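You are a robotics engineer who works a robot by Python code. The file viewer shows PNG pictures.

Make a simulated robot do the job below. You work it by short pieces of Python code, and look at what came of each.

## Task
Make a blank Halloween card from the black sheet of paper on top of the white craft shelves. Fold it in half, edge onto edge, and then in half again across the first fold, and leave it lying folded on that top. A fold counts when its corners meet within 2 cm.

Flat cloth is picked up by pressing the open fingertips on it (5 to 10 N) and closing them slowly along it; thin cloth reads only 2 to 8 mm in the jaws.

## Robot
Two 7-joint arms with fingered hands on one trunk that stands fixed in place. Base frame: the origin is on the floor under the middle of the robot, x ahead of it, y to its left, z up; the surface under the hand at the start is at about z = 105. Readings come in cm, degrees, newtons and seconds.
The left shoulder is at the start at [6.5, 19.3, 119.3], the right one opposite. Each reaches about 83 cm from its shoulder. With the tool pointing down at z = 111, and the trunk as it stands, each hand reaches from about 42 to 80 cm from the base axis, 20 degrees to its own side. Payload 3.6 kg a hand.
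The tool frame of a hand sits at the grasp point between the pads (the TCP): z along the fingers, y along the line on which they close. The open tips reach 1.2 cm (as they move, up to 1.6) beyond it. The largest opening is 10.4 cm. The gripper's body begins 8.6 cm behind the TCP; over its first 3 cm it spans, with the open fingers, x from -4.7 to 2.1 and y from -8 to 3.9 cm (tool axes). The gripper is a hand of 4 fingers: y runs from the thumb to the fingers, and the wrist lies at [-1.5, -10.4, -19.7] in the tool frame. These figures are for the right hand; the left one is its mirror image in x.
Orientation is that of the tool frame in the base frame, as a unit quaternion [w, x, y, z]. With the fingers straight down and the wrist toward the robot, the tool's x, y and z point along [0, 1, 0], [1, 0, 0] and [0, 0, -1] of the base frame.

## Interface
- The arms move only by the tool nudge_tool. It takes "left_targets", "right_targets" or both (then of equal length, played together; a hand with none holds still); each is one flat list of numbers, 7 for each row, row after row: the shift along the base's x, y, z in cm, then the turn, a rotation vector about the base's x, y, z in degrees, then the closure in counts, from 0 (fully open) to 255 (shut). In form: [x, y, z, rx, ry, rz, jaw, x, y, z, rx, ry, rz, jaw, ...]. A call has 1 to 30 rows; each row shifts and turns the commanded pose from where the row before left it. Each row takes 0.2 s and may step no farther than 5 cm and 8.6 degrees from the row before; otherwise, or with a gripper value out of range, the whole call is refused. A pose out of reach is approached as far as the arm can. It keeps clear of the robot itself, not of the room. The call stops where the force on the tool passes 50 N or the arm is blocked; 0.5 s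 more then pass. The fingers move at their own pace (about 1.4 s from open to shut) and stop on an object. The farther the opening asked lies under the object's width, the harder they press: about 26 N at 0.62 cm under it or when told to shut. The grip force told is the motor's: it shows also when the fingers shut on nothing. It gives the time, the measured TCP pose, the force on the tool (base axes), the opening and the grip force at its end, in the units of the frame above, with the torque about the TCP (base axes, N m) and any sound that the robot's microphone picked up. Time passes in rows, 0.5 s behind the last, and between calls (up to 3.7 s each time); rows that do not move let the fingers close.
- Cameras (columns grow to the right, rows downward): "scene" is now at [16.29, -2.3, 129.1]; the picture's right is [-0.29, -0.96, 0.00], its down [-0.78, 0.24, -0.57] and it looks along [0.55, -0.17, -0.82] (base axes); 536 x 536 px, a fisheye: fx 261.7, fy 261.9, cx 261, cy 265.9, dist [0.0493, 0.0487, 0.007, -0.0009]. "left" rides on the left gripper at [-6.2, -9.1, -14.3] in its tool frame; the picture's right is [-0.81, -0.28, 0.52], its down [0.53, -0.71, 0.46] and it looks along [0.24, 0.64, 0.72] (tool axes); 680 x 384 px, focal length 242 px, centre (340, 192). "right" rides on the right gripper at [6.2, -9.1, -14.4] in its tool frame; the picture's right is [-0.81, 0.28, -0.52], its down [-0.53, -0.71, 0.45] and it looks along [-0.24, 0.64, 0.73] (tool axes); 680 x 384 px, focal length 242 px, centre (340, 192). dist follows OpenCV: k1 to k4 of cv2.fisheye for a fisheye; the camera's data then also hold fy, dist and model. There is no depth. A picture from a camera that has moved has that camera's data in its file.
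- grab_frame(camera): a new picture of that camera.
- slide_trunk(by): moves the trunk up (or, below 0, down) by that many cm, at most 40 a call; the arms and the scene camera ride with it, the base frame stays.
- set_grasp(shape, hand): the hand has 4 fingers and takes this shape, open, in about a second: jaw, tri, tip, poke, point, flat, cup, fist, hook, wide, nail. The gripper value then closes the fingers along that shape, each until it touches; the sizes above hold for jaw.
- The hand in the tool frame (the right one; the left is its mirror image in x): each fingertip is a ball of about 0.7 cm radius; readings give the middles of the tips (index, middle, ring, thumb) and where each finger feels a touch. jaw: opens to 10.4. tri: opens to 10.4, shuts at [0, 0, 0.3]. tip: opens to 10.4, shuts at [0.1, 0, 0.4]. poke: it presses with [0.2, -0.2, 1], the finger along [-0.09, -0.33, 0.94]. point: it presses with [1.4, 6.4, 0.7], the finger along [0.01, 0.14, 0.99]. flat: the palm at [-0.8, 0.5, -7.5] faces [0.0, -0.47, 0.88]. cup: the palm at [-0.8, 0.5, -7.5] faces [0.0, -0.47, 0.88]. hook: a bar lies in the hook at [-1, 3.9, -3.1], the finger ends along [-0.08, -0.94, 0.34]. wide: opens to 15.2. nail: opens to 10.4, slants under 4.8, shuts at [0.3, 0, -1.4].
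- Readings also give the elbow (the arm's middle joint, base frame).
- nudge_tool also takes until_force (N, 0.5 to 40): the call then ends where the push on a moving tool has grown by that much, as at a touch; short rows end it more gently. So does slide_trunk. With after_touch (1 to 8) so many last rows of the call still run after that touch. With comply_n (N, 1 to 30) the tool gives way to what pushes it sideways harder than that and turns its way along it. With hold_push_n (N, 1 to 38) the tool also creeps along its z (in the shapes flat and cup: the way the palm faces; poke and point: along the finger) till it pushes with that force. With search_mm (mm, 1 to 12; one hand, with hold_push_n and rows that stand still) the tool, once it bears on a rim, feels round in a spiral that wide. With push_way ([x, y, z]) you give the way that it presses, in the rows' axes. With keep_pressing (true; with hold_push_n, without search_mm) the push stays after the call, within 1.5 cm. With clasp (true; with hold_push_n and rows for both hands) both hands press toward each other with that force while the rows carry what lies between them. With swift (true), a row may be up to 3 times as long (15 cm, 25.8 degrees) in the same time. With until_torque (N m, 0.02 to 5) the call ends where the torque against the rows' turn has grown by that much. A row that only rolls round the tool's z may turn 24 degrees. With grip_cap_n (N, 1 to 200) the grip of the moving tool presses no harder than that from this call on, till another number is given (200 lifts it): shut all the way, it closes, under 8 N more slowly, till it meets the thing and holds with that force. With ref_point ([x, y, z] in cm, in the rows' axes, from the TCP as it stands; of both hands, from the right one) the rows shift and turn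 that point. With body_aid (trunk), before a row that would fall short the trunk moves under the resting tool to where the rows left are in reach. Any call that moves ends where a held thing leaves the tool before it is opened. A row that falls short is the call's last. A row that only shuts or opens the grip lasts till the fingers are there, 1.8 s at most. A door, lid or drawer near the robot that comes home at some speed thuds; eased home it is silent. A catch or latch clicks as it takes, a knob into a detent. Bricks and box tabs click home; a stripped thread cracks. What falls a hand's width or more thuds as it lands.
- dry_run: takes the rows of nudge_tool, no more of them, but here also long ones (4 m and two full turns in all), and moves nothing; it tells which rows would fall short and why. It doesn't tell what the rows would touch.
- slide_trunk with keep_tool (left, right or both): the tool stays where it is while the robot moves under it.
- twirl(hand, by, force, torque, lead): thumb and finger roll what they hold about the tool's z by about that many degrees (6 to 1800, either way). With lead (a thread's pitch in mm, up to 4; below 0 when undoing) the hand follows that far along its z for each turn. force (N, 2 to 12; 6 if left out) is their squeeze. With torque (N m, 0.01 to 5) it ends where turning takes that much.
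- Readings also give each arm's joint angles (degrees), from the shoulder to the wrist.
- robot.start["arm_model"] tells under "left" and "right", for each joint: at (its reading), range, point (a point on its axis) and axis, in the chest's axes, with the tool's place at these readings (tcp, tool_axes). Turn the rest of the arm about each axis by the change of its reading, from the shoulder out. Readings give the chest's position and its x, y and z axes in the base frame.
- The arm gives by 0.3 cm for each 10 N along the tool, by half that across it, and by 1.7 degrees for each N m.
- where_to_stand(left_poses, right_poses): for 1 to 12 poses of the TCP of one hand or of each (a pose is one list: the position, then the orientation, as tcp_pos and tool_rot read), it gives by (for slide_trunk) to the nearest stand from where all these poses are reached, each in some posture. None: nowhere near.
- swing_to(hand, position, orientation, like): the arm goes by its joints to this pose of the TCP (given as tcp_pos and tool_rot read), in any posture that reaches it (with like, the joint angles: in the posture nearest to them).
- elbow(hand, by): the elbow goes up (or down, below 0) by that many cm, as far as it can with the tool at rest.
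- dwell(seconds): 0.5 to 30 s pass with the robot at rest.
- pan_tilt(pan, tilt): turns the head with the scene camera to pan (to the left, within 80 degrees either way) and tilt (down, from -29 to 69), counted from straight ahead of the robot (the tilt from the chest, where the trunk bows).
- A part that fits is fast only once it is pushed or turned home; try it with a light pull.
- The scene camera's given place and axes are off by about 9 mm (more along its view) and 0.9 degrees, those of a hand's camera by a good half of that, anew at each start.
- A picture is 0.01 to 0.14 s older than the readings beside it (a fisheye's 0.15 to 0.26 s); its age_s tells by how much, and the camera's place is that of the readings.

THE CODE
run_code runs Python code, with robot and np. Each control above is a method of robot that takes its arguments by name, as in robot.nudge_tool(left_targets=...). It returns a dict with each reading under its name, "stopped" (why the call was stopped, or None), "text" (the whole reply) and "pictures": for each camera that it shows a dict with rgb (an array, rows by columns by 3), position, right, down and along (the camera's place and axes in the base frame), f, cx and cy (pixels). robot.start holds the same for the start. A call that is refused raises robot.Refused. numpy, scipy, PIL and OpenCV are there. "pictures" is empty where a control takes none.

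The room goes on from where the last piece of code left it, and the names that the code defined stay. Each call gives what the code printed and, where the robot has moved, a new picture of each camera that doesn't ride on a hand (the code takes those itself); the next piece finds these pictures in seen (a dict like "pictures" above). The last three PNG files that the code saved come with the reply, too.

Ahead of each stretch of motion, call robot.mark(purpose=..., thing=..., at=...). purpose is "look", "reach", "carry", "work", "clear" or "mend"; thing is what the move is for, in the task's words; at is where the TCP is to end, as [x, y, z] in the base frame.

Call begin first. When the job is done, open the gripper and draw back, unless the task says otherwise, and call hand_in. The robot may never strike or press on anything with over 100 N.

Request:
begin()

```text
The code runs in /workdir/runs/start0.
time: 0.0
left_tcp_pos: [41.98, -1.64, 129.28]
left_tool_rot: [0.0, 0.707, 0.708, 0.0]
left_contact_force: [-0.2, -0.3, 0.4]
left_ft_torque: [-0.04, 0.04, 0.03]
left_finger_gap: 10.38
left_grip_force: 0.1
left_shape: jaw
left_fingertips: [[-0.57, 5.79, 0.32], [1.09, 5.92, 0.48], [2.79, 6.02, 0.05], [0.02, -5.86, 0.15]]
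left_joint angles: [156.1, 19.5, -77.8, 98.7, -85.0, 102.6, -99.9]
left_elbow: [29.28, 26.8, 139.08]
right_tcp_pos: [39.22, -42.12, 126.21]
right_tool_rot: [0.0, 0.707, 0.707, 0.0]
right_contact_force: [-0.9, -0.1, 0.3]
right_ft_torque: [0.0, 0.03, -0.03]
right_finger_gap: 10.34
right_grip_force: 0.1
right_shape: jaw
right_fingertips: [[0.62, 5.79, 0.35], [-1.09, 5.93, 0.4], [-2.81, 5.86, -0.03], [0.03, -5.88, 0.24]]
right_joint angles: [51.5, 127.9, -6.3, 101.9, 125.4, -66.2, 6.1]
right_elbow: [1.04, -44.39, 137.37]
trunk travel left (down, up): [-42.5, 11.1]
chest position: [4.64, 0.04, 120.21]
chest axes: [[0.8987, 0.0, -0.4386], [0.0, 1.0, 0.0], [0.4386, 0.0, 0.8987]]
head pan, tilt: [-16.8, 54.9]
at 0 s; pictures: scene
```

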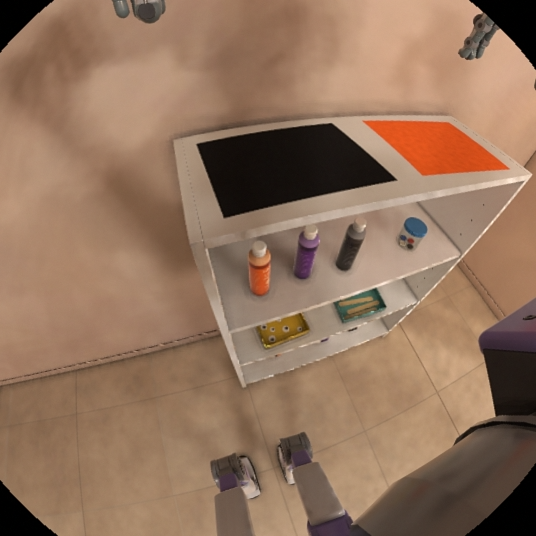

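```python
import numpy as np, cv2, json
from PIL import Image
print(robot.start.keys())
print(robot.start['arm_model'])
for c in ['scene','left','right']:
    r=robot.grab_frame(camera=c)
    p=r['pictures'][c]
    print(c,{k:v for k,v in p.items() if k!='rgb'})
    im=Image.fromarray(p['rgb'])
    im=im.resize((im.width*2,im.height*2),Image.LANCZOS)
    im.save(f'{c}0.png')
    globals()['P_'+c]=p
print(r['text'])
```

```text
dict_keys(['stopped', 'text', 'time', 'left_tcp_pos', 'left_tool_rot', 'left_contact_force', 'left_ft_torque', 'left_finger_gap', 'left_grip_force', 'left_shape', 'left_fingertips', 'left_joint angles', 'left_elbow', 'right_tcp_pos', 'right_tool_rot', 'right_contact_force', 'right_ft_torque', 'right_finger_gap', 'right_grip_force', 'right_shape', 'right_fingertips', 'right_joint angles', 'right_elbow', 'trunk travel left (down, up)', 'chest position', 'chest axes', 'head pan, tilt', 'pictures', 'arm_model'])
{'left': {'at': [156.12, 19.52, -77.84, 98.69, -85.01, 102.56, -99.87], 'range': [[-66.0, 170.0], [-23.0, 147.0], [-147.0, 147.0], [2.0, 144.0], [-164.0, 164.0], [-115.0, 115.0], [-172.0, 172.0]], 'point': [[2.0, 12.46, 0.0], [2.0, 19.26, 0.0], [5.57, 22.39, 8.07], [13.73, 27.0, 28.01], [13.72, 18.7, 32.96], [11.42, -0.13, 37.84], [16.33, -0.13, 35.35]], 'axis': [[0.0, -1.0, 0.0], [-0.9144, 0.0, 0.4049], [-0.3816, -0.3342, -0.8618], [0.9224, -0.1985, -0.3314], [0.1173, 0.9613, -0.2494], [0.4469, 0.1732, 0.8777], [-0.8912, 0.0002, 0.4537]], 'slides': [False, False, False, False, False, False, False], 'tcp': [29.46, -1.64, 24.7], 'tool_axes': [[-0.0007, 1.0, -0.0017], [0.8987, 0.0014, 0.4387], [0.4387, -0.0013, -0.8987]]}, 'right': {'at': [51.48, 127.88, -6.29, 101.94, 125.37, -66.25, 6.11], 'range': [[-66.0, 170.0], [-23.0, 147.0], [-147.0, 147.0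], [2.0, 144.0], [-164.0, 164.0], [-115.0, 115.0], [-172.0, 172.0]], 'point': [[2.0, -12.46, 0.0], [2.0, -19.26, 0.0], [-2.5, -26.65, 3.58], [-10.98, -44.09, 14.04], [-4.83, -45.48, 21.36], [10.27, -43.57, 33.68], [15.18, -43.57, 31.19]], 'axis': [[0.0, -1.0, 0.0], [-0.6228, 0.0, -0.7824], [-0.4803, -0.7894, 0.3824], [-0.5456, 0.6102, 0.5744], [0.7713, 0.0975, 0.629], [0.0485, -0.9943, 0.0947], [0.8915, 0.0003, -0.453]], 'slides': [False, False, False, False, False, False, False], 'tcp': [28.32, -42.06, 20.55], 'tool_axes': [[-0.0003, 1.0, 0.0001], [0.8983, 0.0002, 0.4394], [0.4394, 0.0002, -0.8983]]}}
scene {'position': array([ 16.29,  -2.3 , 129.1 ]), 'right': array([-0.2887, -0.9574,  0.    ]), 'down': array([-0.7834,  0.2362, -0.5749]), 'along': array([ 0.5504, -0.166 , -0.8182]), 'f': 261.7, 'cx': 261.0, 'cy': 265.9, 'fy': 261.9, 'dist': array([ 0.0493,  0.0487,  0.007 , -0.0009]), 'model': 'fisheye', 'age_s': 0.164}
left {'position': array([ 32.88,  -7.98, 143.71]), 'right': array([-0.2744, -0.8113, -0.5161]), 'down': array([-0.7124,  0.532 , -0.4576]), 'along': array([ 0.6459,  0.2421, -0.724 ]), 'f': 242.2, 'cx': 340.0, 'cy': 192.0, 'age_s': 0.028}
right {'position': array([ 30.  , -35.87, 140.68]), 'right': array([ 0.2759, -0.8098,  0.5178]), 'down': array([-0.7114, -0.5343, -0.4566]), 'along': array([ 0.6465, -0.2424, -0.7234]), 'f': 242.2, 'cx': 340.0, 'cy': 192.0, 'age_s': 0.038}
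taken
at 0 s; pictures: scene0.png, left0.png, right0.png
```

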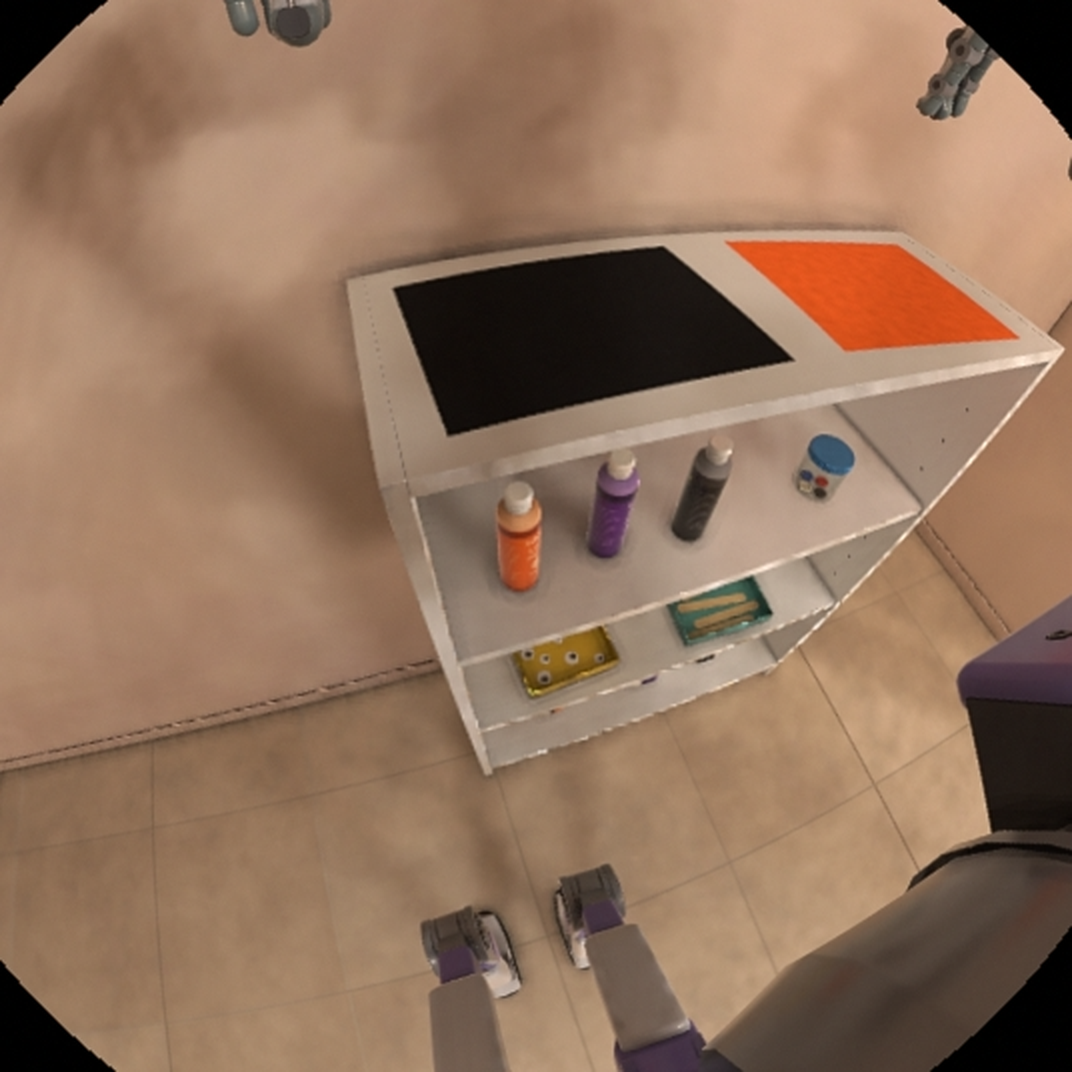

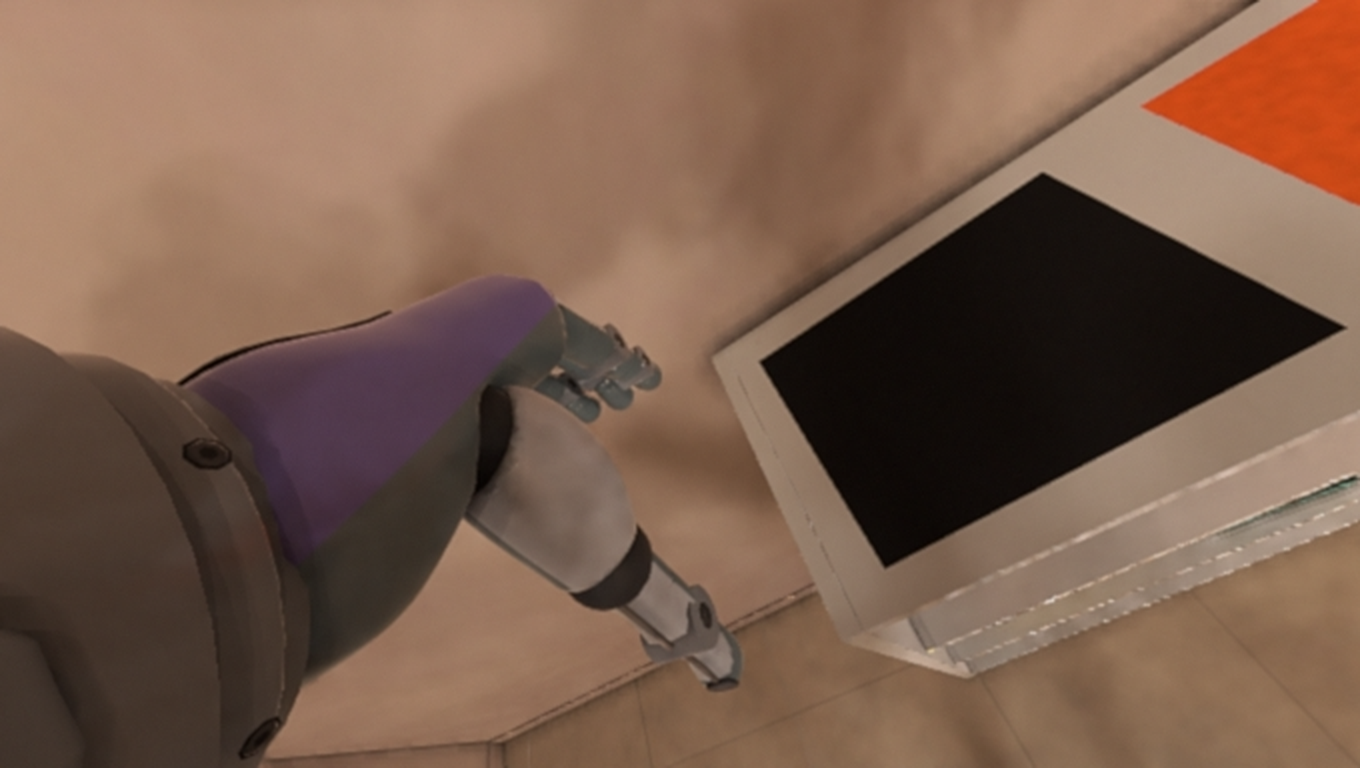

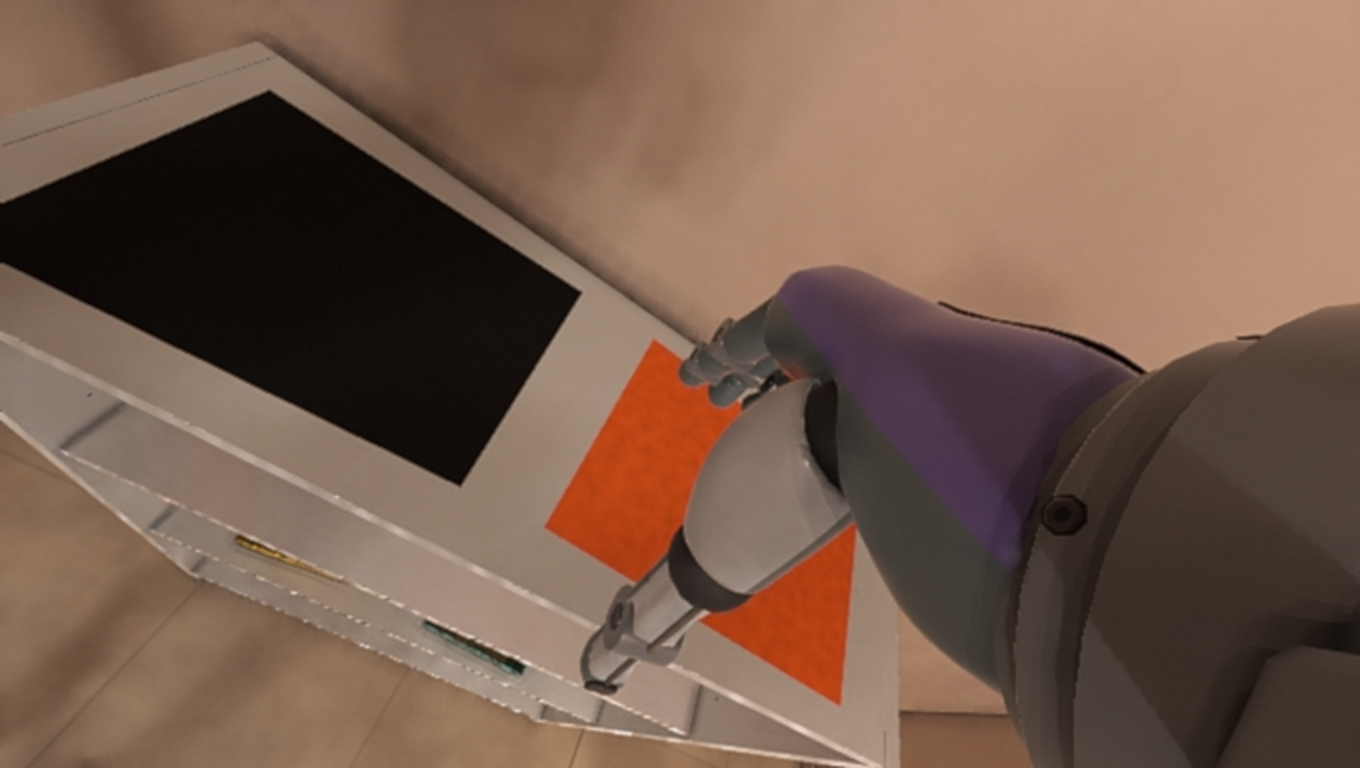

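```python
from scipy.spatial.transform import Rotation as Rot
from scipy.optimize import least_squares
def ray(p,u,v):
    if p.get('model')=='fisheye':
        K=np.array([[p['f'],0,p['cx']],[0,p['fy'],p['cy']],[0,0,1.]])
        x=(u-p['cx'])/p['f']; y=(v-p['cy'])/p['fy']
        td=np.hypot(x,y); th=td; k=p['dist']
        for _ in range(20):
            f=th*(1+k[0]*th**2+k[1]*th**4+k[2]*th**6+k[3]*th**8)-td
            df=1+3*k[0]*th**2+5*k[1]*th**4+7*k[2]*th**6+9*k[3]*th**8
            th-=f/df
        s=np.sin(th)/max(td,1e-9)
        d=p['right']*x*s+p['down']*y*s+p['along']*np.cos(th)
    else:
        d=p['right']*(u-p['cx'])/p['f']+p['down']*(v-p['cy'])/p['f']+p['along']
    return np.array(p['position']),d/np.linalg.norm(d)
def proj(p,X):
    d=np.array(X,float)-p['position']
    x,y,z=d@p['right'],d@p['down'],d@p['along']
    if p.get('model')=='fisheye':
        r=np.hypot(x,y); th=np.arctan2(r,z); k=p['dist']
        td=th*(1+k[0]*th**2+k[1]*th**4+k[2]*th**6+k[3]*th**8)
        return np.array([p['cx']+p['f']*td*x/r,p['cy']+p['fy']*td*y/r])
    return np.array([p['cx']+p['f']*x/z,p['cy']+p['f']*y/z])
def onz(p,u,v,z):
    o,d=ray(p,u,v); return o+d*(z-o[2])/d[2]
def tri(obs):
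    A=np.zeros((3,3));b=np.zeros(3)
    rs=[ray(*o) for o in obs]
    for o,d in rs:
        M=np.eye(3)-np.outer(d,d);A+=M;b+=M@o
    X=np.linalg.solve(A,b)
    return X,[round(float(np.linalg.norm(np.cross(X-o,d))),2) for o,d in rs]
np.set_printoptions(precision=2,suppress=True,linewidth=160)
S,L,R=P_scene,P_left,P_right
h=lambda u,v:((u-.5)/2,(v-.5)/2)
pts={'FL':[(S,*h(393,288)),(L,*h(760,362)),(R,*h(270,90))],
'FR':[(S,*h(664,246)),(L,*h(1043,172)),(R,*h(582,293))],
'NR':[(S,*h(795,360)),(L,*h(1347,327)),(R,*h(460,487))],
'NL':[(S,*h(447,436)),(L,*h(887,568))],
'oFL':[(S,*h(724,241)),(L,*h(1141,106)),(R,*h(654,339))],
'oNL':[(S,*h(847,351)),(R,*h(544,526))],
'oNR':[(S,*h(1020,338)),(R,*h(841,706))],
'tFL':[(S,*h(346,281)),(L,*h(712,357)),(R,*h(258,41))],
'tNL':[(S,*h(381,487)),(L,*h(845,638))],
'tNR':[(S,*h(1063,348))],
}
for k,o in pts.items():
    if len(o)>1: print(k,tri(o))
    print('    ',[onz(*q,105) for q in o])
```

```text
FL (array([ 65.22,  -3.72, 103.75]), [0.1, 0.13, 0.09])
     [array([ 62.99,  -3.62, 105.  ]), array([ 64.04,  -3.84, 105.  ]), array([ 64.09,  -4.87, 105.  ])]
FR (array([ 66.3 , -34.46, 103.72]), [0.44, 0.24, 0.3])
     [array([ 64.57, -32.98, 105.  ]), array([ 64.93, -33.45, 105.  ]), array([ 64.83, -34.76, 105.  ])]
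NR (array([ 43.09, -35.12, 104.22]), [0.44, 0.27, 0.41])
     [array([ 42.86, -34.33, 105.  ]), array([ 42.78, -34.28, 105.  ]), array([ 42.52, -35.43, 105.  ])]
NL (array([ 41.96,  -4.63, 104.44]), [0.09, 0.09])
     [array([ 41.34,  -4.67, 105.  ]), array([ 41.85,  -4.59, 105.  ])]
oFL (array([ 66.72, -43.28, 103.69]), [0.62, 0.32, 0.39])
     [array([ 65.09, -41.3 , 105.  ]), array([ 65.21, -41.95, 105.  ]), array([ 65.15, -43.32, 105.  ])]
oNL (array([ 43.37, -41.87, 104.47]), [0.36, 0.36])
     [array([ 43.18, -40.99, 105.  ]), array([ 42.84, -41.93, 105.  ])]
oNR (array([ 41.92, -71.93, 104.66]), [0.81, 0.81])
     [array([ 42.2 , -70.41, 105.  ]), array([ 41.09, -71.99, 105.  ])]
tFL (array([ 69.66,   0.86, 103.52]), [0.08, 0.1, 0.06])
     [array([ 66.55,   0.75, 105.  ]), array([ 68.25,   0.44, 105.  ]), array([ 68.16,  -0.54, 105.  ])]
tNL (array([ 39.11,   0.38, 104.13]), [0.15, 0.15])
     [array([ 38.26,   0.15, 105.  ]), array([ 39.  ,   0.35, 105.  ])]
     [array([ 39.66, -77.29, 105.  ])]
at 0 s; pictures: none, as the robot has not moved
```

```python
def quat(Rm):
    q=Rot.from_matrix(Rm).as_quat(); return [float(q[3]),float(q[0]),float(q[1]),float(q[2])]
def q2R(q): return Rot.from_quat([q[1],q[2],q[3],q[0]]).as_matrix()
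R0=np.array([[0,1,0],[1,0,0],[0,0,-1.]])
def Rx(a): return Rot.from_euler('x',a,degrees=True).as_matrix()
def Ry(a): return Rot.from_euler('y',a,degrees=True).as_matrix()
def Rz(a): return Rot.from_euler('z',a,degrees=True).as_matrix()
def ori(yaw,tilt):
    # tilt>0: fingers point forward (along yaw direction), thumb below
    return Rz(yaw)@Ry(-tilt)@R0
print(ori(0,50))
def wts(hand,poses):
    try:
        r=robot.where_to_stand(**{hand+'_poses':[list(map(float,p))+quat(Rm) for p,Rm in poses]})
        return r['text']
    except robot.Refused as e: return 'REF '+str(e)
for hand,y in [('left',-8),('left',-19),('right',-19),('right',-30)]:
    for yaw in ([0,-30,-60] if hand=='left' else [0,30,60]):
        for tilt in [30,50,70]:
            print(hand,y,yaw,tilt,wts(hand,[((37,y,104),ori(yaw,tilt))]))
```

```text
[[ 0.    0.64  0.77]
 [ 1.    0.    0.  ]
 [ 0.    0.77 -0.64]]
left -8 0 30 by: 0.0
left -8 0 50 by: 0.0
left -8 0 70 by: 0.0
left -8 -30 30 by: 10.0
left -8 -30 50 by: 10.0
left -8 -30 70 by: 0.0
left -8 -60 30 by: 0.0
left -8 -60 50 by: 0.0
left -8 -60 70 by: 0.0
left -19 0 30 by: 10.0
left -19 0 50 by: 0.0
left -19 0 70 by: 0.0
left -19 -30 30 by: 0.0
left -19 -30 50 by: 0.0
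left -19 -30 70 by: -10.0
left -19 -60 30 by: 0.0
left -19 -60 50 by: 0.0
left -19 -60 70 by: 0.0
right -19 0 30 by: -30.0
right -19 0 50 by: 10.0
right -19 0 70 by: 10.0
right -19 30 30 by: 10.0
right -19 30 50 by: 10.0
right -19 30 70 by: 0.0
right -19 60 30 by: 0.0
right -19 60 50 by: 0.0
right -19 60 70 by: 0.0
right -30 0 30 by: 10.0
right -30 0 50 by: 10.0
right -30 0 70 by: 10.0
right -30 30 30 by: 0.0
right -30 30 50 by: 0.0
right -30 30 70 by: 0.0
right -30 60 30 by: 0.0
right -30 60 50 by: 0.0
right -30 60 70 by: 0.0
at 0 s; pictures: scene
```

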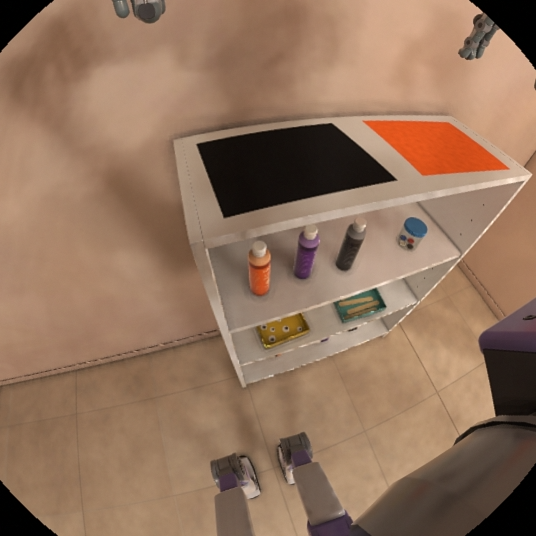

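```python
def crop(p,box,scale,name,gamma=1.0):
    a=p['rgb'].astype(float)/255
    a=(a**gamma*255).clip(0,255).astype(np.uint8)
    im=Image.fromarray(a).crop(box)
    im=im.resize((int(im.width*scale),int(im.height*scale)),Image.BICUBIC)
    im.save(name)
crop(S,(160,100,536,270),4,'a.png',0.55)
crop(L,(260,60,680,360),3.3,'b.png',0.55)
crop(R,(0,0,400,360),3.3,'c.png',0.55)
```

```text
at 0 s; pictures: a.png, b.png, c.png
```

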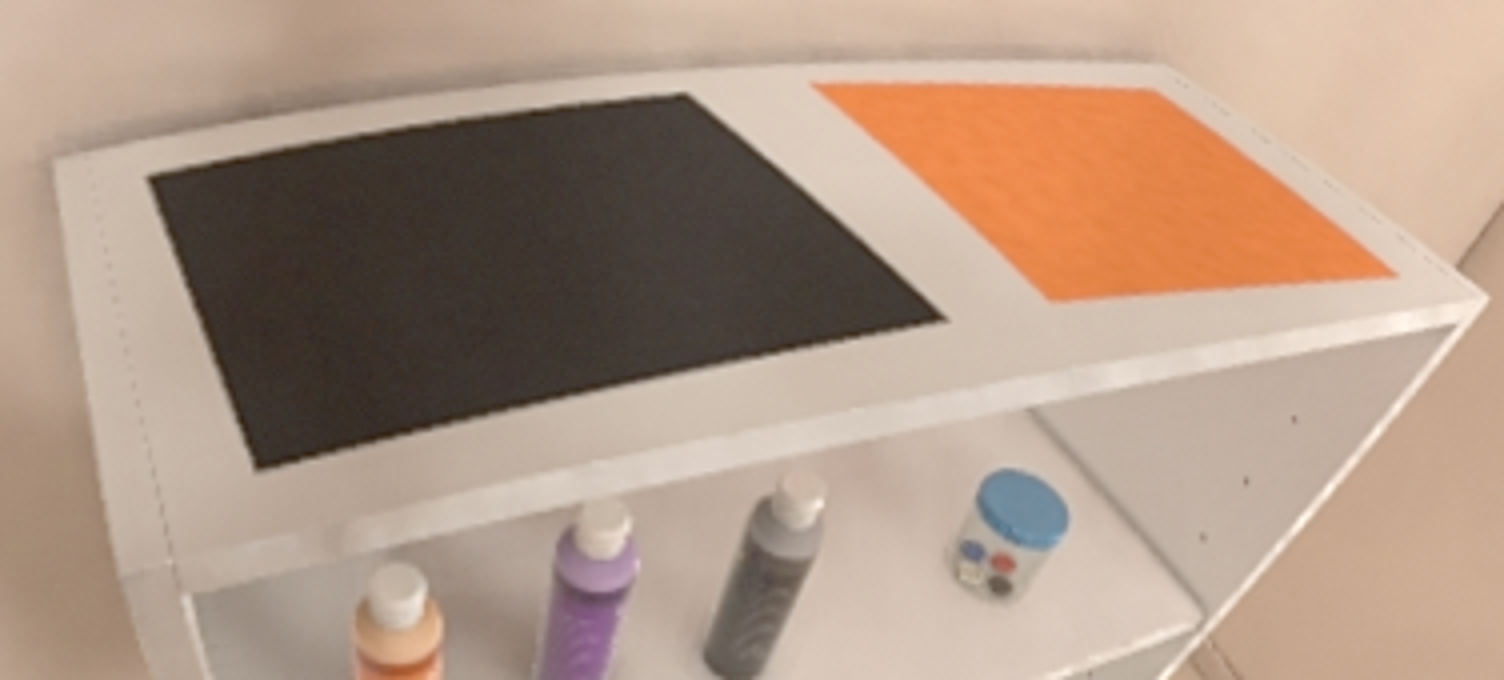

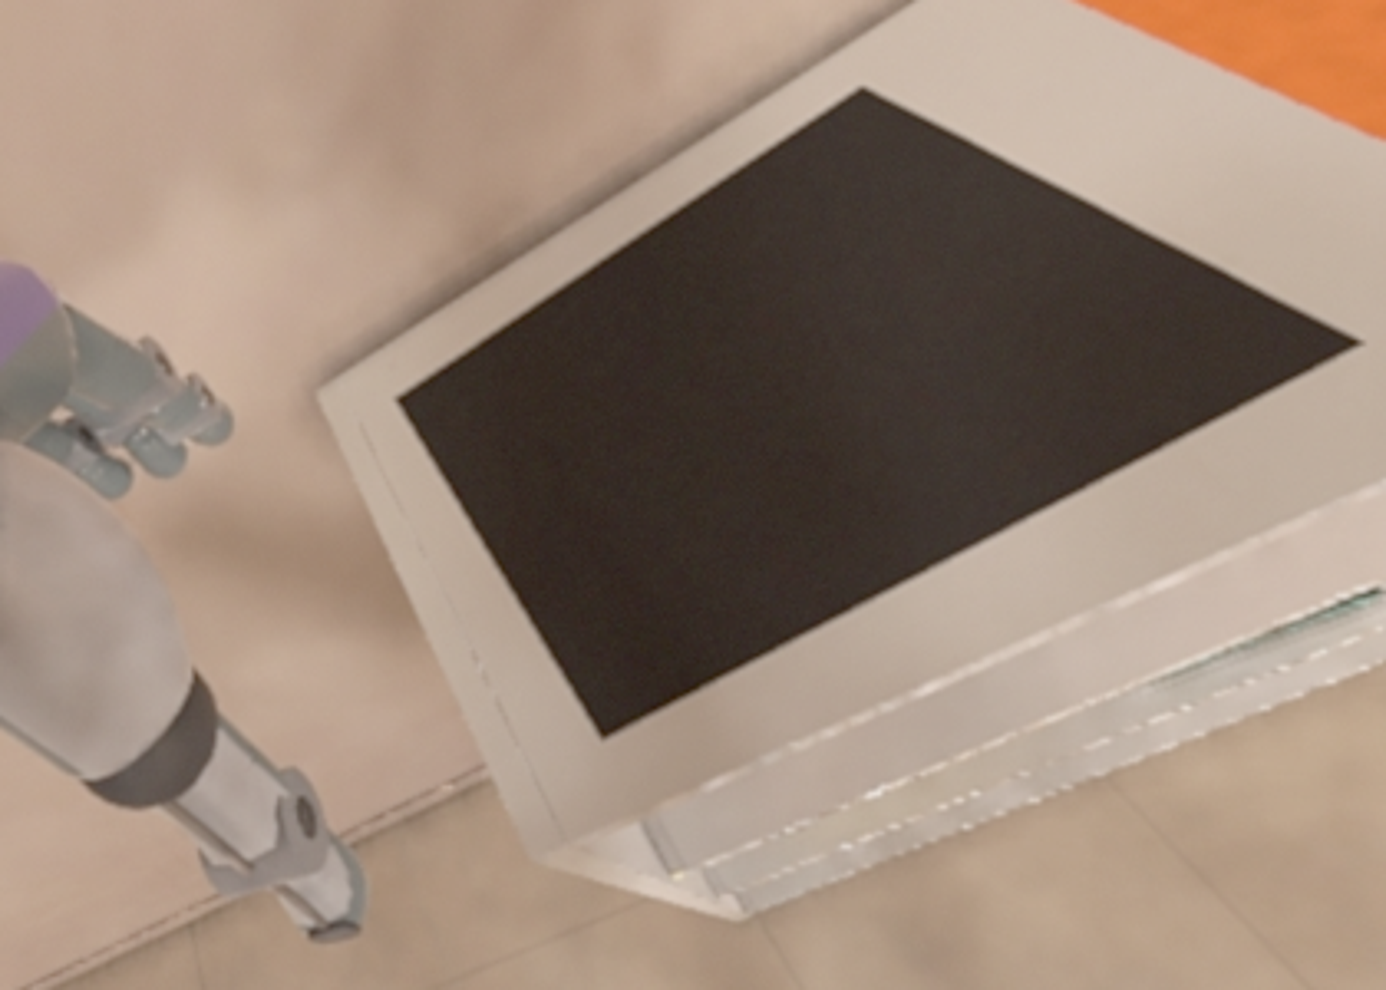

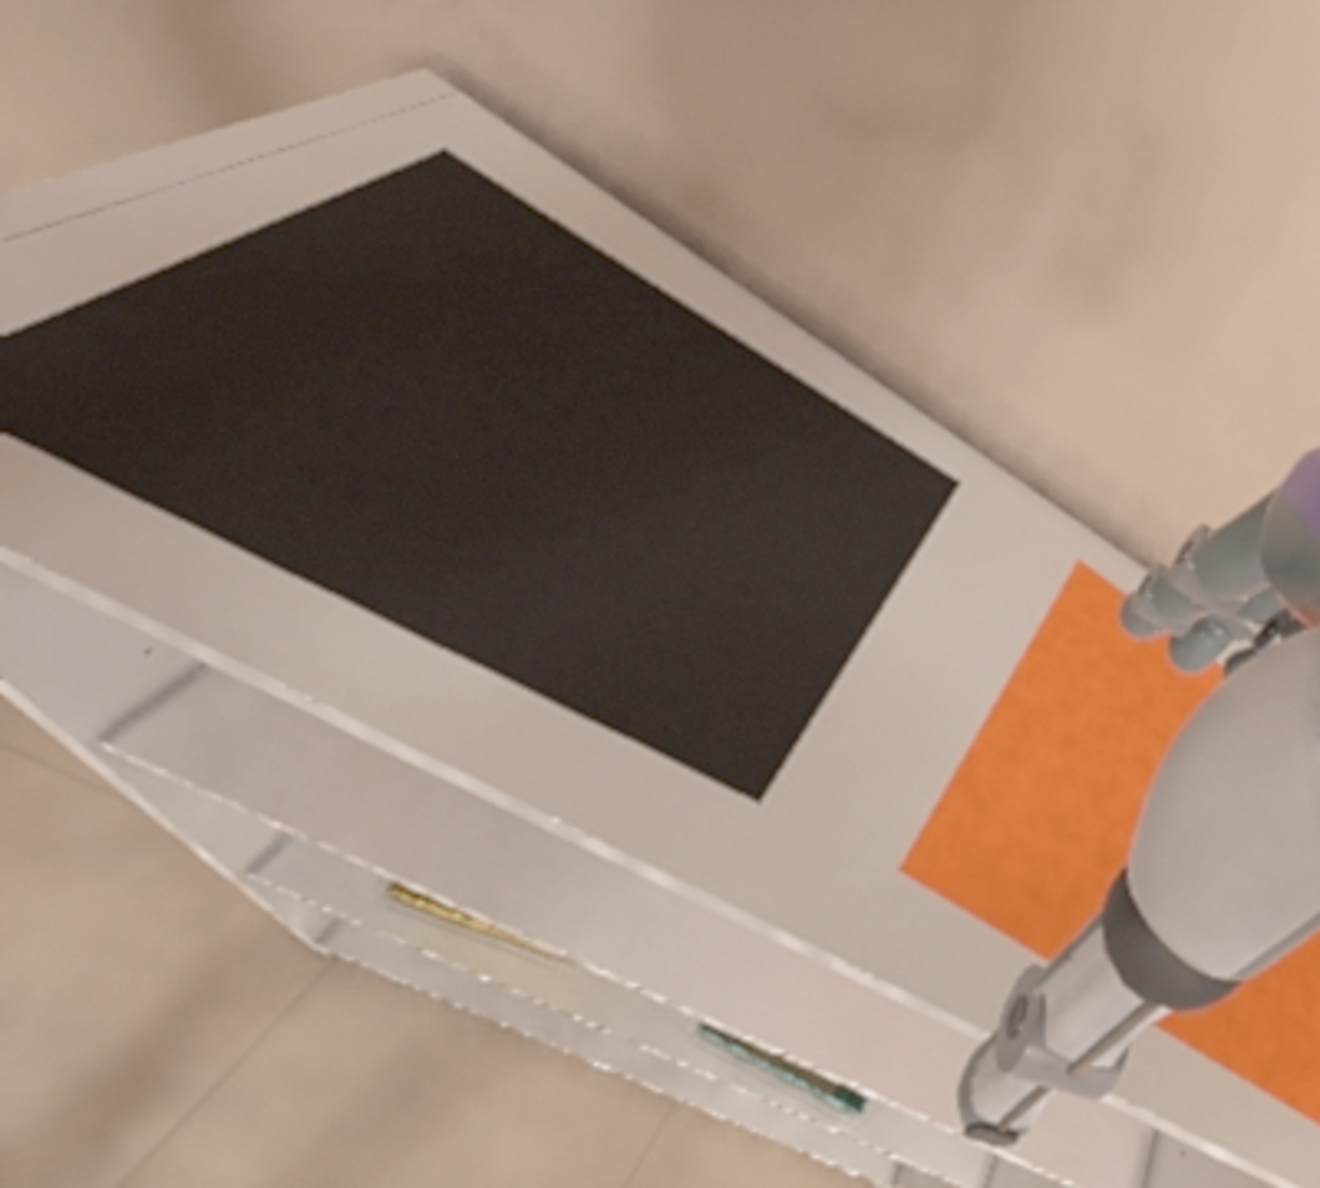

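```python
AM=robot.start['arm_model']
state=dict(robot.start)
def chest(st=None):
    st=st or state
    return np.array(st['chest position']),np.array(st['chest axes']).T
def fk(hand,q,ch=None,pts=False):
    m=AM[hand]; Rt=np.eye(3); t=np.zeros(3); P=[]
    for i in range(7):
        a=np.array(m['axis'][i]);a/=np.linalg.norm(a);p=np.array(m['point'][i])
        P.append(Rt@p+t)
        Ri=Rot.from_rotvec(a*np.radians(q[i]-m['at'][i])).as_matrix()
        t=Rt@(p-Ri@p)+t; Rt=Rt@Ri
    pos=Rt@np.array(m['tcp'])+t; Rm=Rt@np.array(m['tool_axes']).T
    c,C=ch or chest()
    if pts: return c+C@pos,C@Rm,[c+C@x for x in P]
    return c+C@pos,C@Rm
for hd in ['left','right']:
    p,Rm,P=fk(hd,state[hd+'_joint angles'],pts=True); print(p,Rm,np.array(P))
def ik(hand,pos,Rm,q0,ch=None,w=0.002):
    rg=np.array(AM[hand]['range']); q0=np.clip(np.array(q0,float),rg[:,0]+1e-3,rg[:,1]-1e-3)
    def f(q):
        p,Q=fk(hand,q,ch)
        return np.r_[p-pos,Rot.from_matrix(Q@Rm.T).as_rotvec()*20,w*(q-q0)]
    s=least_squares(f,q0,bounds=(rg[:,0],rg[:,1]),max_nfev=60)
    return s.x,np.linalg.norm(s.fun[:6])
def rows_between(p0,Ra,p1,Rb,jaw,n=None,j0=None):
    d=np.array(p1,float)-p0; rv=Rot.from_matrix(Rb@Ra.T).as_rotvec(degrees=True)
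    if n is None: n=int(max(1,np.ceil(np.linalg.norm(d)/4.0),np.ceil(np.linalg.norm(rv)/8.0)))
    return [list(d/n)+list(rv/n)+[jaw if j0 is None else j0+(jaw-j0)*(i+1)/n] for i in range(n)]
def flat(rows): return [float(x) for r in rows for x in r]
def cur(hand): return np.array(state[hand+'_tcp_pos']),q2R(state[hand+'_tool_rot'])
def dry(hand,poses,start=None):
    p,Q=start or cur(hand); rows=[]
    for pp,RR in poses:
        rows+=rows_between(p,Q,pp,RR,0,n=1); p,Q=np.array(pp,float),RR
    try: return robot.dry_run(**{hand+'_targets':flat(rows)})['text']
    except robot.Refused as e: return 'REF '+str(e)
for hand,y,yaws in [('left',-8,[0,-30,-60]),('left',-19,[0,-30,-60]),('right',-19,[0,30,60]),('right',-30,[0,30,60])]:
    for yaw in yaws:
        print(hand,y,yaw,dry(hand,[((50,y,112),ori(yaw,0)),((42,y,107),ori(yaw,20)),((37,y,104),ori(yaw,50)),((42,y,113),ori(yaw,20)),((52,y,113),Ry(20)@ori(yaw,0)),((58,y,107),Ry(35)@ori(yaw,0))]))
```

```text
[ 41.93  -1.61 129.48] [[-0.  1. -0.]
 [ 1.  0. -0.]
 [-0. -0. -1.]] [[  6.44  12.5  119.33]
 [  6.44  19.3  119.33]
 [ 13.19  22.43 125.02]
 [ 29.27  27.03 139.36]
 [ 31.43  18.73 143.81]
 [ 31.49  -0.1  149.21]
 [ 34.81  -0.1  144.81]]
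[ 39.12 -42.03 126.3 ] [[ 0.  1.  0.]
 [ 1. -0.  0.]
 [ 0.  0. -1.]] [[  6.44 -12.42 119.33]
 [  6.44 -19.22 119.33]
 [  3.96 -26.61 124.53]
 [  0.92 -44.04 137.65]
 [  9.65 -45.44 141.54]
 [ 28.63 -43.54 146.  ]
 [ 31.95 -43.54 141.61]]
left -8 0 left hand would fall short: row 1, 2, 3, 4, 5, 6 (row 1: the arm would meet the robot's body; short by 17.2 cm and 0.0 degrees; no clear posture reaches the last pose from here; it does with the tool turned by [0.0, -15.0, 0.0] degrees about the base axes; with body_aid the robot looks for a place from which the rows are in reach)
left fingertips at the last pose, as now bent (base frame): [[62.6, -8.6, 103.6], [62.6, -6.9, 103.5], [62.9, -5.2, 103.7], [53.1, -8.0, 110.4]]
left -8 -30 left hand would fall short: row 3, 4 (row 3: joint 4 at its end (1 is at the shoulder); short by 3.6 cm and 19.0 degrees; another posture of the arm reaches the last pose; with body_aid the robot looks for a place from which the rows are in reach)
left fingertips at the last pose, as now bent (base frame): [[61.7, -11.4, 104.2], [62.4, -10.0, 103.6], [63.4, -8.6, 103.4], [53.7, -5.0, 109.9]]
left -8 -60 left hand would fall short: row 5, 6 (row 5: joint 7 at its end (1 is at the shoulder); short by 0.8 cm and 3.0 degrees; no clear posture reaches the last pose from here; it does with the tool turned by [-6.0, -29.0, 4.0] degrees about the base axes; with body_aid the robot looks for a place from which the rows are in reach)
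left fingertips at the last pose, as now bent (base frame): [[59.8, -13.3, 105.6], [61.0, -12.6, 104.6], [62.5, -11.8, 104.1], [55.5, -2.9, 108.7]]
left -19 0 left hand would fall short: row 1, 2, 3, 4, 5, 6 (row 1: the arm would meet the robot's body; short by 22.9 cm and 0.0 degrees; no clear posture reaches the last pose from here; it does with the tool turned by [-17.0, -21.0, 12.0] degrees about the base axes; with body_aid the robot looks for a place from which the rows are in reach)
left fingertips at the last pose, as now bent (base frame): [[62.6, -19.6, 103.6], [62.6, -17.9, 103.5], [62.9, -16.2, 103.7], [53.1, -19.0, 110.4]]
left -19 -30 left hand would fall short: row 1, 2, 3, 4, 5, 6 (row 1: the arm would meet the robot's body; short by 21.9 cm and 25.0 degrees; no clear posture reaches the last pose from here; it does with the tool turned by [-12.0, -26.0, 9.0] degrees about the base axes; with body_aid the robot looks for a place from which the rows are in reach)
left fingertips at the last pose, as now bent (base frame): [[61.7, -22.4, 104.2], [62.4, -21.0, 103.6], [63.4, -19.6, 103.4], [53.7, -16.0, 109.9]]
left -19 -60 left hand would fall short: row 5, 6 (row 5: joint 7 at its end (1 is at the shoulder); short by 1.1 cm and 4.0 degrees; no clear posture reaches the last pose from here; it does with the tool turned by [-6.0, -29.0, 4.0] degrees about the base axes; with body_aid the robot looks for a place from which the rows are in reach)
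left fingertips at the last pose, as now bent (base frame): [[59.8, -24.3, 105.6], [61.0, -23.6, 104.6], [62.5, -22.8, 104.1], [55.5, -13.9, 108.7]]
right -19 0 right hand would fall short: row 2, 3, 4, 6 (row 2: joint 4 at its end (1 is at the shoulder); short by 3.3 cm and 7.0 degrees; another posture of the arm reaches the last pose; with body_aid the robot looks for a place from which the rows are in reach)
right fingertips at the last pose, as now bent (base frame): [[62.5, -18.3, 103.4], [62.5, -20.0, 103.3], [62.8, -21.7, 103.6], [53.0, -18.9, 110.2]]
right -19 30 right hand would fall short: row 2, 3, 4 (row 2: joint 4 at its end (1 is at the shoulder); short by 0.4 cm and 1.0 degrees; another posture of the arm reaches the last pose; with body_aid the robot looks for a place from which the rows are in reach)
right fingertips at the last pose, as now bent (base frame): [[61.6, -15.5, 104.1], [62.3, -16.9, 103.4], [63.3, -18.4, 103.3], [53.6, -21.9, 109.8]]
right -19 60 right hand would fall short: row 6 (row 6: joint 2 at its end (1 is at the shoulder); short by 3.4 cm and 6.0 degrees; the last pose is in reach with the trunk moved by -5.0 cm; with body_aid the robot looks for a place from which the rows are in reach)
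right fingertips at the last pose, as now bent (base frame): [[59.7, -13.6, 105.4], [60.9, -14.4, 104.5], [62.3, -15.2, 103.9], [55.4, -24.1, 108.5]]
right -30 0 right hand would fall short: row 2, 3, 4 (row 2: joint 4 at its end (1 is at the shoulder); short by 1.2 cm and 2.0 degrees; another posture of the arm reaches the last pose; with body_aid the robot looks for a place from which the rows are in reach)
right fingertips at the last pose, as now bent (base frame): [[62.5, -29.3, 103.4], [62.5, -31.0, 103.3], [62.8, -32.7, 103.6], [53.0, -29.9, 110.2]]
right -30 30 every row is in reach
right fingertips at the last pose, as now bent (base frame): [[61.6, -26.5, 104.1], [62.3, -27.9, 103.4], [63.3, -29.4, 103.3], [53.6, -32.9, 109.8]]
right -30 60 right hand would fall short: row 6 (row 6: joint 2 at its end (1 is at the shoulder); short by 3.2 cm and 6.0 degrees; no clear posture reaches the last pose from here; it does with the tool turned by [6.0, -29.0, -4.0] degrees about the base axes; with body_aid the robot looks for a place from which the rows are in reach)
right fingertips at the last pose, as now bent (base frame): [[59.7, -24.6, 105.4], [60.9, -25.4, 104.5], [62.3, -26.2, 103.9], [55.4, -35.1, 108.5]]
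at 0 s; pictures: scene
```

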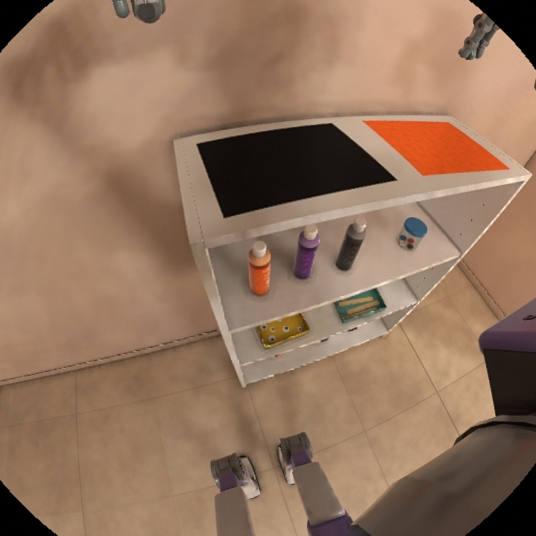

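```python
def foldR(fdir,phi,psi):
    # fdir: heading (deg) of the fold; phi: angle at which the paper leaves the grip (0 flat ahead, 90 down); psi: turn about tool y. fingers on top at start
    return Rz(fdir)@Ry(phi-90)@R0@Ry(psi)
print(foldR(-90,90,30))
def arc(fdir,psi,p0,L,ph0,ph1,n=6,H=None):
    d=Rz(fdir)@np.array([1,0,0.]); out=[]
    H=H or L*0.4
    for t in np.linspace(0,1,n):
        a=np.pi*t
        out.append((np.array(p0)+d*L/2*(1-np.cos(a))+np.array([0,0,H*np.sin(a)+1.5*t]),foldR(fdir,ph0+(ph1-ph0)*t,psi)))
    return out
import itertools
def short(t): 
    t=t.split('\n')[0]; return t[:170]
for y0 in [2,7]:
  for psi in [0,20,40]:
    for ph1 in [90,110,130]:
        A=arc(-90,psi,(46,y0,105),27,35,ph1)
        print('L',y0,psi,ph1,wts('left',A),'|',short(dry('left',[((46,y0,118),foldR(-90,60,psi))]+A)))
```

```text
[[ 0.87  0.    0.5 ]
 [ 0.   -1.    0.  ]
 [ 0.5   0.   -0.87]]
L 2 0 90 by: 0.0 | left hand would fall short: row 1, 2, 3, 4, 5, 6, 7 (row 1: the arm would meet the robot's body; short by 11.0 cm and 83.0 degrees; another posture of the arm reaches the
L 2 0 110 by: None | left hand would fall short: row 1, 2, 3, 4, 5, 6, 7 (row 1: the arm would meet the robot's body; short by 11.0 cm and 83.0 degrees; no clear posture reaches the last pose
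L 2 0 130 by: None | left hand would fall short: row 1, 2, 3, 4, 5, 6, 7 (row 1: the arm would meet the robot's body; short by 11.0 cm and 83.0 degrees; no clear posture reaches the last pose
L 2 20 90 by: 0.0 | left hand would fall short: row 1, 2, 3, 4, 5, 6, 7 (row 1: the arm would meet the robot's body; short by 11.1 cm and 81.0 degrees; another posture of the arm reaches the
L 2 20 110 by: 0.0 | left hand would fall short: row 1, 2, 3, 4, 5, 6, 7 (row 1: the arm would meet the robot's body; short by 11.1 cm and 81.0 degrees; another posture of the arm reaches the
L 2 20 130 by: None | left hand would fall short: row 1, 2, 3, 4, 5, 6, 7 (row 1: the arm would meet the robot's body; short by 11.1 cm and 81.0 degrees; no clear posture reaches the last pose
L 2 40 90 by: 0.0 | left hand would fall short: row 1, 2, 3, 4, 5, 6, 7 (row 1: the arm would meet the robot's body; short by 12.0 cm and 87.0 degrees; another posture of the arm reaches the
L 2 40 110 by: 0.0 | left hand would fall short: row 1, 2, 3, 4, 5, 6, 7 (row 1: the arm would meet the robot's body; short by 12.0 cm and 87.0 degrees; another posture of the arm reaches the
L 2 40 130 by: None | left hand would fall short: row 1, 2, 3, 4, 5, 6, 7 (row 1: the arm would meet the robot's body; short by 12.0 cm and 87.0 degrees; no clear posture reaches the last pose
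L 7 0 90 by: 0.0 | left hand would fall short: row 1, 2, 3, 4, 5, 6, 7 (row 1: the arm would meet the robot's body; short by 13.1 cm and 83.0 degrees; another posture of the arm reaches the
L 7 0 110 by: 0.0 | left hand would fall short: row 1, 2, 3, 4, 5, 6, 7 (row 1: the arm would meet the robot's body; short by 13.1 cm and 83.0 degrees; another posture of the arm reaches the
L 7 0 130 by: None | left hand would fall short: row 1, 2, 3, 4, 5, 6, 7 (row 1: the arm would meet the robot's body; short by 13.1 cm and 83.0 degrees; no clear posture reaches the last pose
L 7 20 90 by: 0.0 | left hand would fall short: row 1, 2, 3, 4, 5, 6, 7 (row 1: the arm would meet the robot's body; short by 13.3 cm and 81.0 degrees; another posture of the arm reaches the
L 7 20 110 by: 0.0 | left hand would fall short: row 1, 2, 3, 4, 5, 6, 7 (row 1: the arm would meet the robot's body; short by 13.3 cm and 81.0 degrees; another posture of the arm reaches the
L 7 20 130 by: None | left hand would fall short: row 1, 2, 3, 4, 5, 6, 7 (row 1: the arm would meet the robot's body; short by 13.3 cm and 81.0 degrees; no clear posture reaches the last pose
L 7 40 90 by: 0.0 | left hand would fall short: row 1, 2, 3, 4, 5, 6, 7 (row 1: the arm would meet the robot's body; short by 14.1 cm and 86.0 degrees; another posture of the arm reaches the
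L 7 40 110 by: 0.0 | left hand would fall short: row 1, 2, 3, 4, 5, 6, 7 (row 1: the arm would meet the robot's body; short by 14.1 cm and 86.0 degrees; another posture of the arm reaches the
L 7 40 130 by: 0.0 | left hand would fall short: row 1, 2, 3, 4, 5, 6, 7 (row 1: the arm would meet the robot's body; short by 14.1 cm and 86.0 degrees; another posture of the arm reaches the
at 0 s; pictures: scene
```

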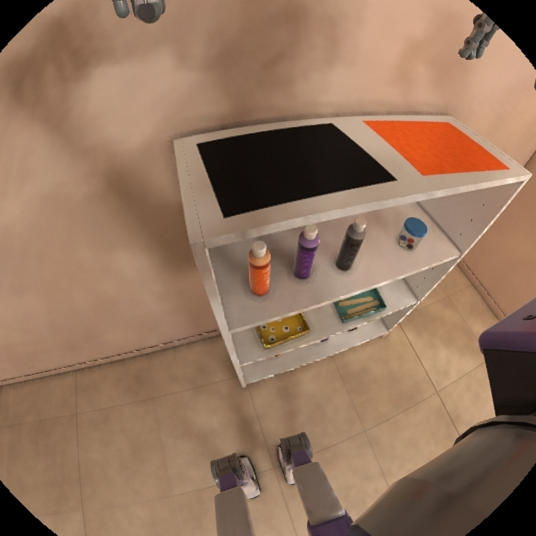

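```python
import time
# fast FK
def _rod(a,t):
    K=np.array([[0,-a[2],a[1]],[a[2],0,-a[0]],[-a[1],a[0],0]]); return np.eye(3)+np.sin(t)*K+(1-np.cos(t))*K@K
_AX={h:np.array([np.array(a)/np.linalg.norm(a) for a in AM[h]['axis']]) for h in AM}
_PT={h:np.array(AM[h]['point']) for h in AM}
def fkj(hand,q,ch=None):
    m=AM[hand]; Rt=np.eye(3); t=np.zeros(3); P=[];A=[]
    for i in range(7):
        a=_AX[hand][i];p=_PT[hand][i]
        P.append(Rt@p+t);A.append(Rt@a)
        Ri=_rod(a,np.radians(q[i]-m['at'][i]))
        t=Rt@(p-Ri@p)+t; Rt=Rt@Ri
    c,C=ch or chest()
    pos=c+C@(Rt@np.array(m['tcp'])+t); Rm=C@Rt@np.array(m['tool_axes']).T
    P=np.array(P)@C.T+c;A=np.array(A)@C.T
    J=np.vstack([np.cross(A,pos-P).T,20*A.T])
    return pos,Rm,P,J
def ik2(hand,pos,Rm,q0,ch=None,it=40,center=0.0):
    rg=np.array(AM[hand]['range']); q=np.array(q0,float); mid=rg.mean(1); hw=(rg[:,1]-rg[:,0])/2
    for k in range(it):
        p,Q,P,J=fkj(hand,q,ch)
        e=np.r_[pos-p,20*Rot.from_matrix(Rm@Q.T).as_rotvec()]
        if np.linalg.norm(e)<0.02 and (center==0 or k>8): break
        Ji=J.T@np.linalg.inv(J@J.T+1.0*np.eye(6))
        dq=np.degrees(Ji@e)
        if center and k<it-10:
            g=-center*((q-mid)/hw)**5*10
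            dq+=(np.eye(7)-np.linalg.pinv(J)@J)@g
        m=np.abs(dq).max()
        if m>25: dq*=25/m
        q=np.clip(q+dq,rg[:,0],rg[:,1])
    p,Q,P,J=fkj(hand,q,ch)
    e=np.r_[pos-p,20*Rot.from_matrix(Rm@Q.T).as_rotvec()]
    return q,np.linalg.norm(e),P
def sols(hand,pos,Rm,n=60,ch=None):
    rg=np.array(AM[hand]['range']); rng=np.random.default_rng(0); out=[]
    for i in range(n):
        q,e,P=ik2(hand,np.array(pos,float),Rm,rg[:,0]+rng.random(7)*(rg[:,1]-rg[:,0]),ch)
        if e<0.1 and all(np.abs(q-o[0]).max()>25 for o in out): out.append((q,P))
    return sorted(out,key=lambda o:(o[0][5]>0,o[1][3][2]))
np.set_printoptions(precision=1,suppress=True,linewidth=160)
for nm,(p,Q) in {'start':((46,3,105),foldR(-90,35,25)),'end':((46,-22,107),foldR(-90,110,25))}.items():
    print(nm)
    for q,P in sols('left',p,Q): print(q,'elbow',P[3],'wrist',P[5])
```

```text
start
[  47.   -23.    27.4  119.9   70.9 -106.1  -66.8] elbow [19.3  8.3 92.9] wrist [ 39.   24.2 107.1]
[ 46.4  46.  -26.5 119.9 118.9 -31.6 -73.2] elbow [16.8 40.9 99.1] wrist [ 39.   24.2 107.1]
[ 60.2  57.5 -46.8 119.9 148.5 -20.3 -97.4] elbow [ 18.5  44.5 105.1] wrist [ 39.   24.2 107.1]
[  93.7   64.5  -88.   119.9 -149.2  -20.2 -153.2] elbow [ 21.3  46.2 113.3] wrist [ 39.   24.2 107.1]
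[ 114.7   62.7 -113.1  119.9 -126.8  -27.1 -172. ] elbow [ 23.1  45.8 117.8] wrist [ 39.   24.2 107.1]
[ -65.   117.3   66.5  119.9 -126.5  -27.2 -172. ] elbow [ 23.1  45.8 117.9] wrist [ 39.   24.2 107.1]
[ -37.   132.2   28.8  119.9 -102.3  -48.4  172. ] elbow [ 27.2  41.5 127. ] wrist [ 39.   24.2 107.1]
[ 38.2  20.6  -4.1 119.9 -84.2  58.6 118.6] elbow [15.5 30.1 91.3] wrist [ 39.   24.2 107.1]
[  47.   -23.    27.4  119.9 -109.1  106.1  113.2] elbow [19.3  8.3 92.9] wrist [ 39.   24.2 107.1]
[ 53.4  53.3 -37.4 119.9 -46.3  24.2  95.3] elbow [ 17.7  43.2 102.6] wrist [ 39.   24.2 107.1]
[ 68.   60.7 -57.  119.9 -14.1  18.2  67.2] elbow [ 19.3  45.3 107.5] wrist [ 39.   24.2 107.1]
[ 87.5  64.2 -80.7 119.9  22.2  18.9  34.5] elbow [ 20.9  46.1 112. ] wrist [ 39.   24.2 107.1]
[-66.  117.1  67.8 119.9  52.6  26.7   8.5] elbow [ 23.   45.8 117.6] wrist [ 39.   24.2 107.1]
[ 134.6   55.2 -138.6  119.9   70.    39.    -3.8] elbow [ 25.5  43.8 123.4] wrist [ 39.   24.2 107.1]
[-29.5 147.   13.4 119.9  87.7  65.2 -10.3] elbow [ 29.9  35.7 132. ] wrist [ 39.   24.2 107.1]
end
[105.7 -17.8 -61.8  76.8  52.4 -96.5 -20.4] elbow [ 35.1   7.3 115.5] wrist [ 39.  -18.5 128. ]
[ 156.7  -18.1 -119.    76.8  123.   -44.2  -18.2] elbow [ 29.2   7.2 137.1] wrist [ 39.  -18.5 128. ]
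[ 107.2  -17.1  -63.5   76.8 -125.5   95.1  160.7] elbow [ 35.4   7.7 116.2] wrist [ 39.  -18.5 128. ]
[134.6 -11.7 -94.1  76.8 -90.9  67.4 169.8] elbow [ 34.9  10.1 128.7] wrist [ 39.  -18.5 128. ]
at 0 s; pictures: none, as the robot has not moved
```

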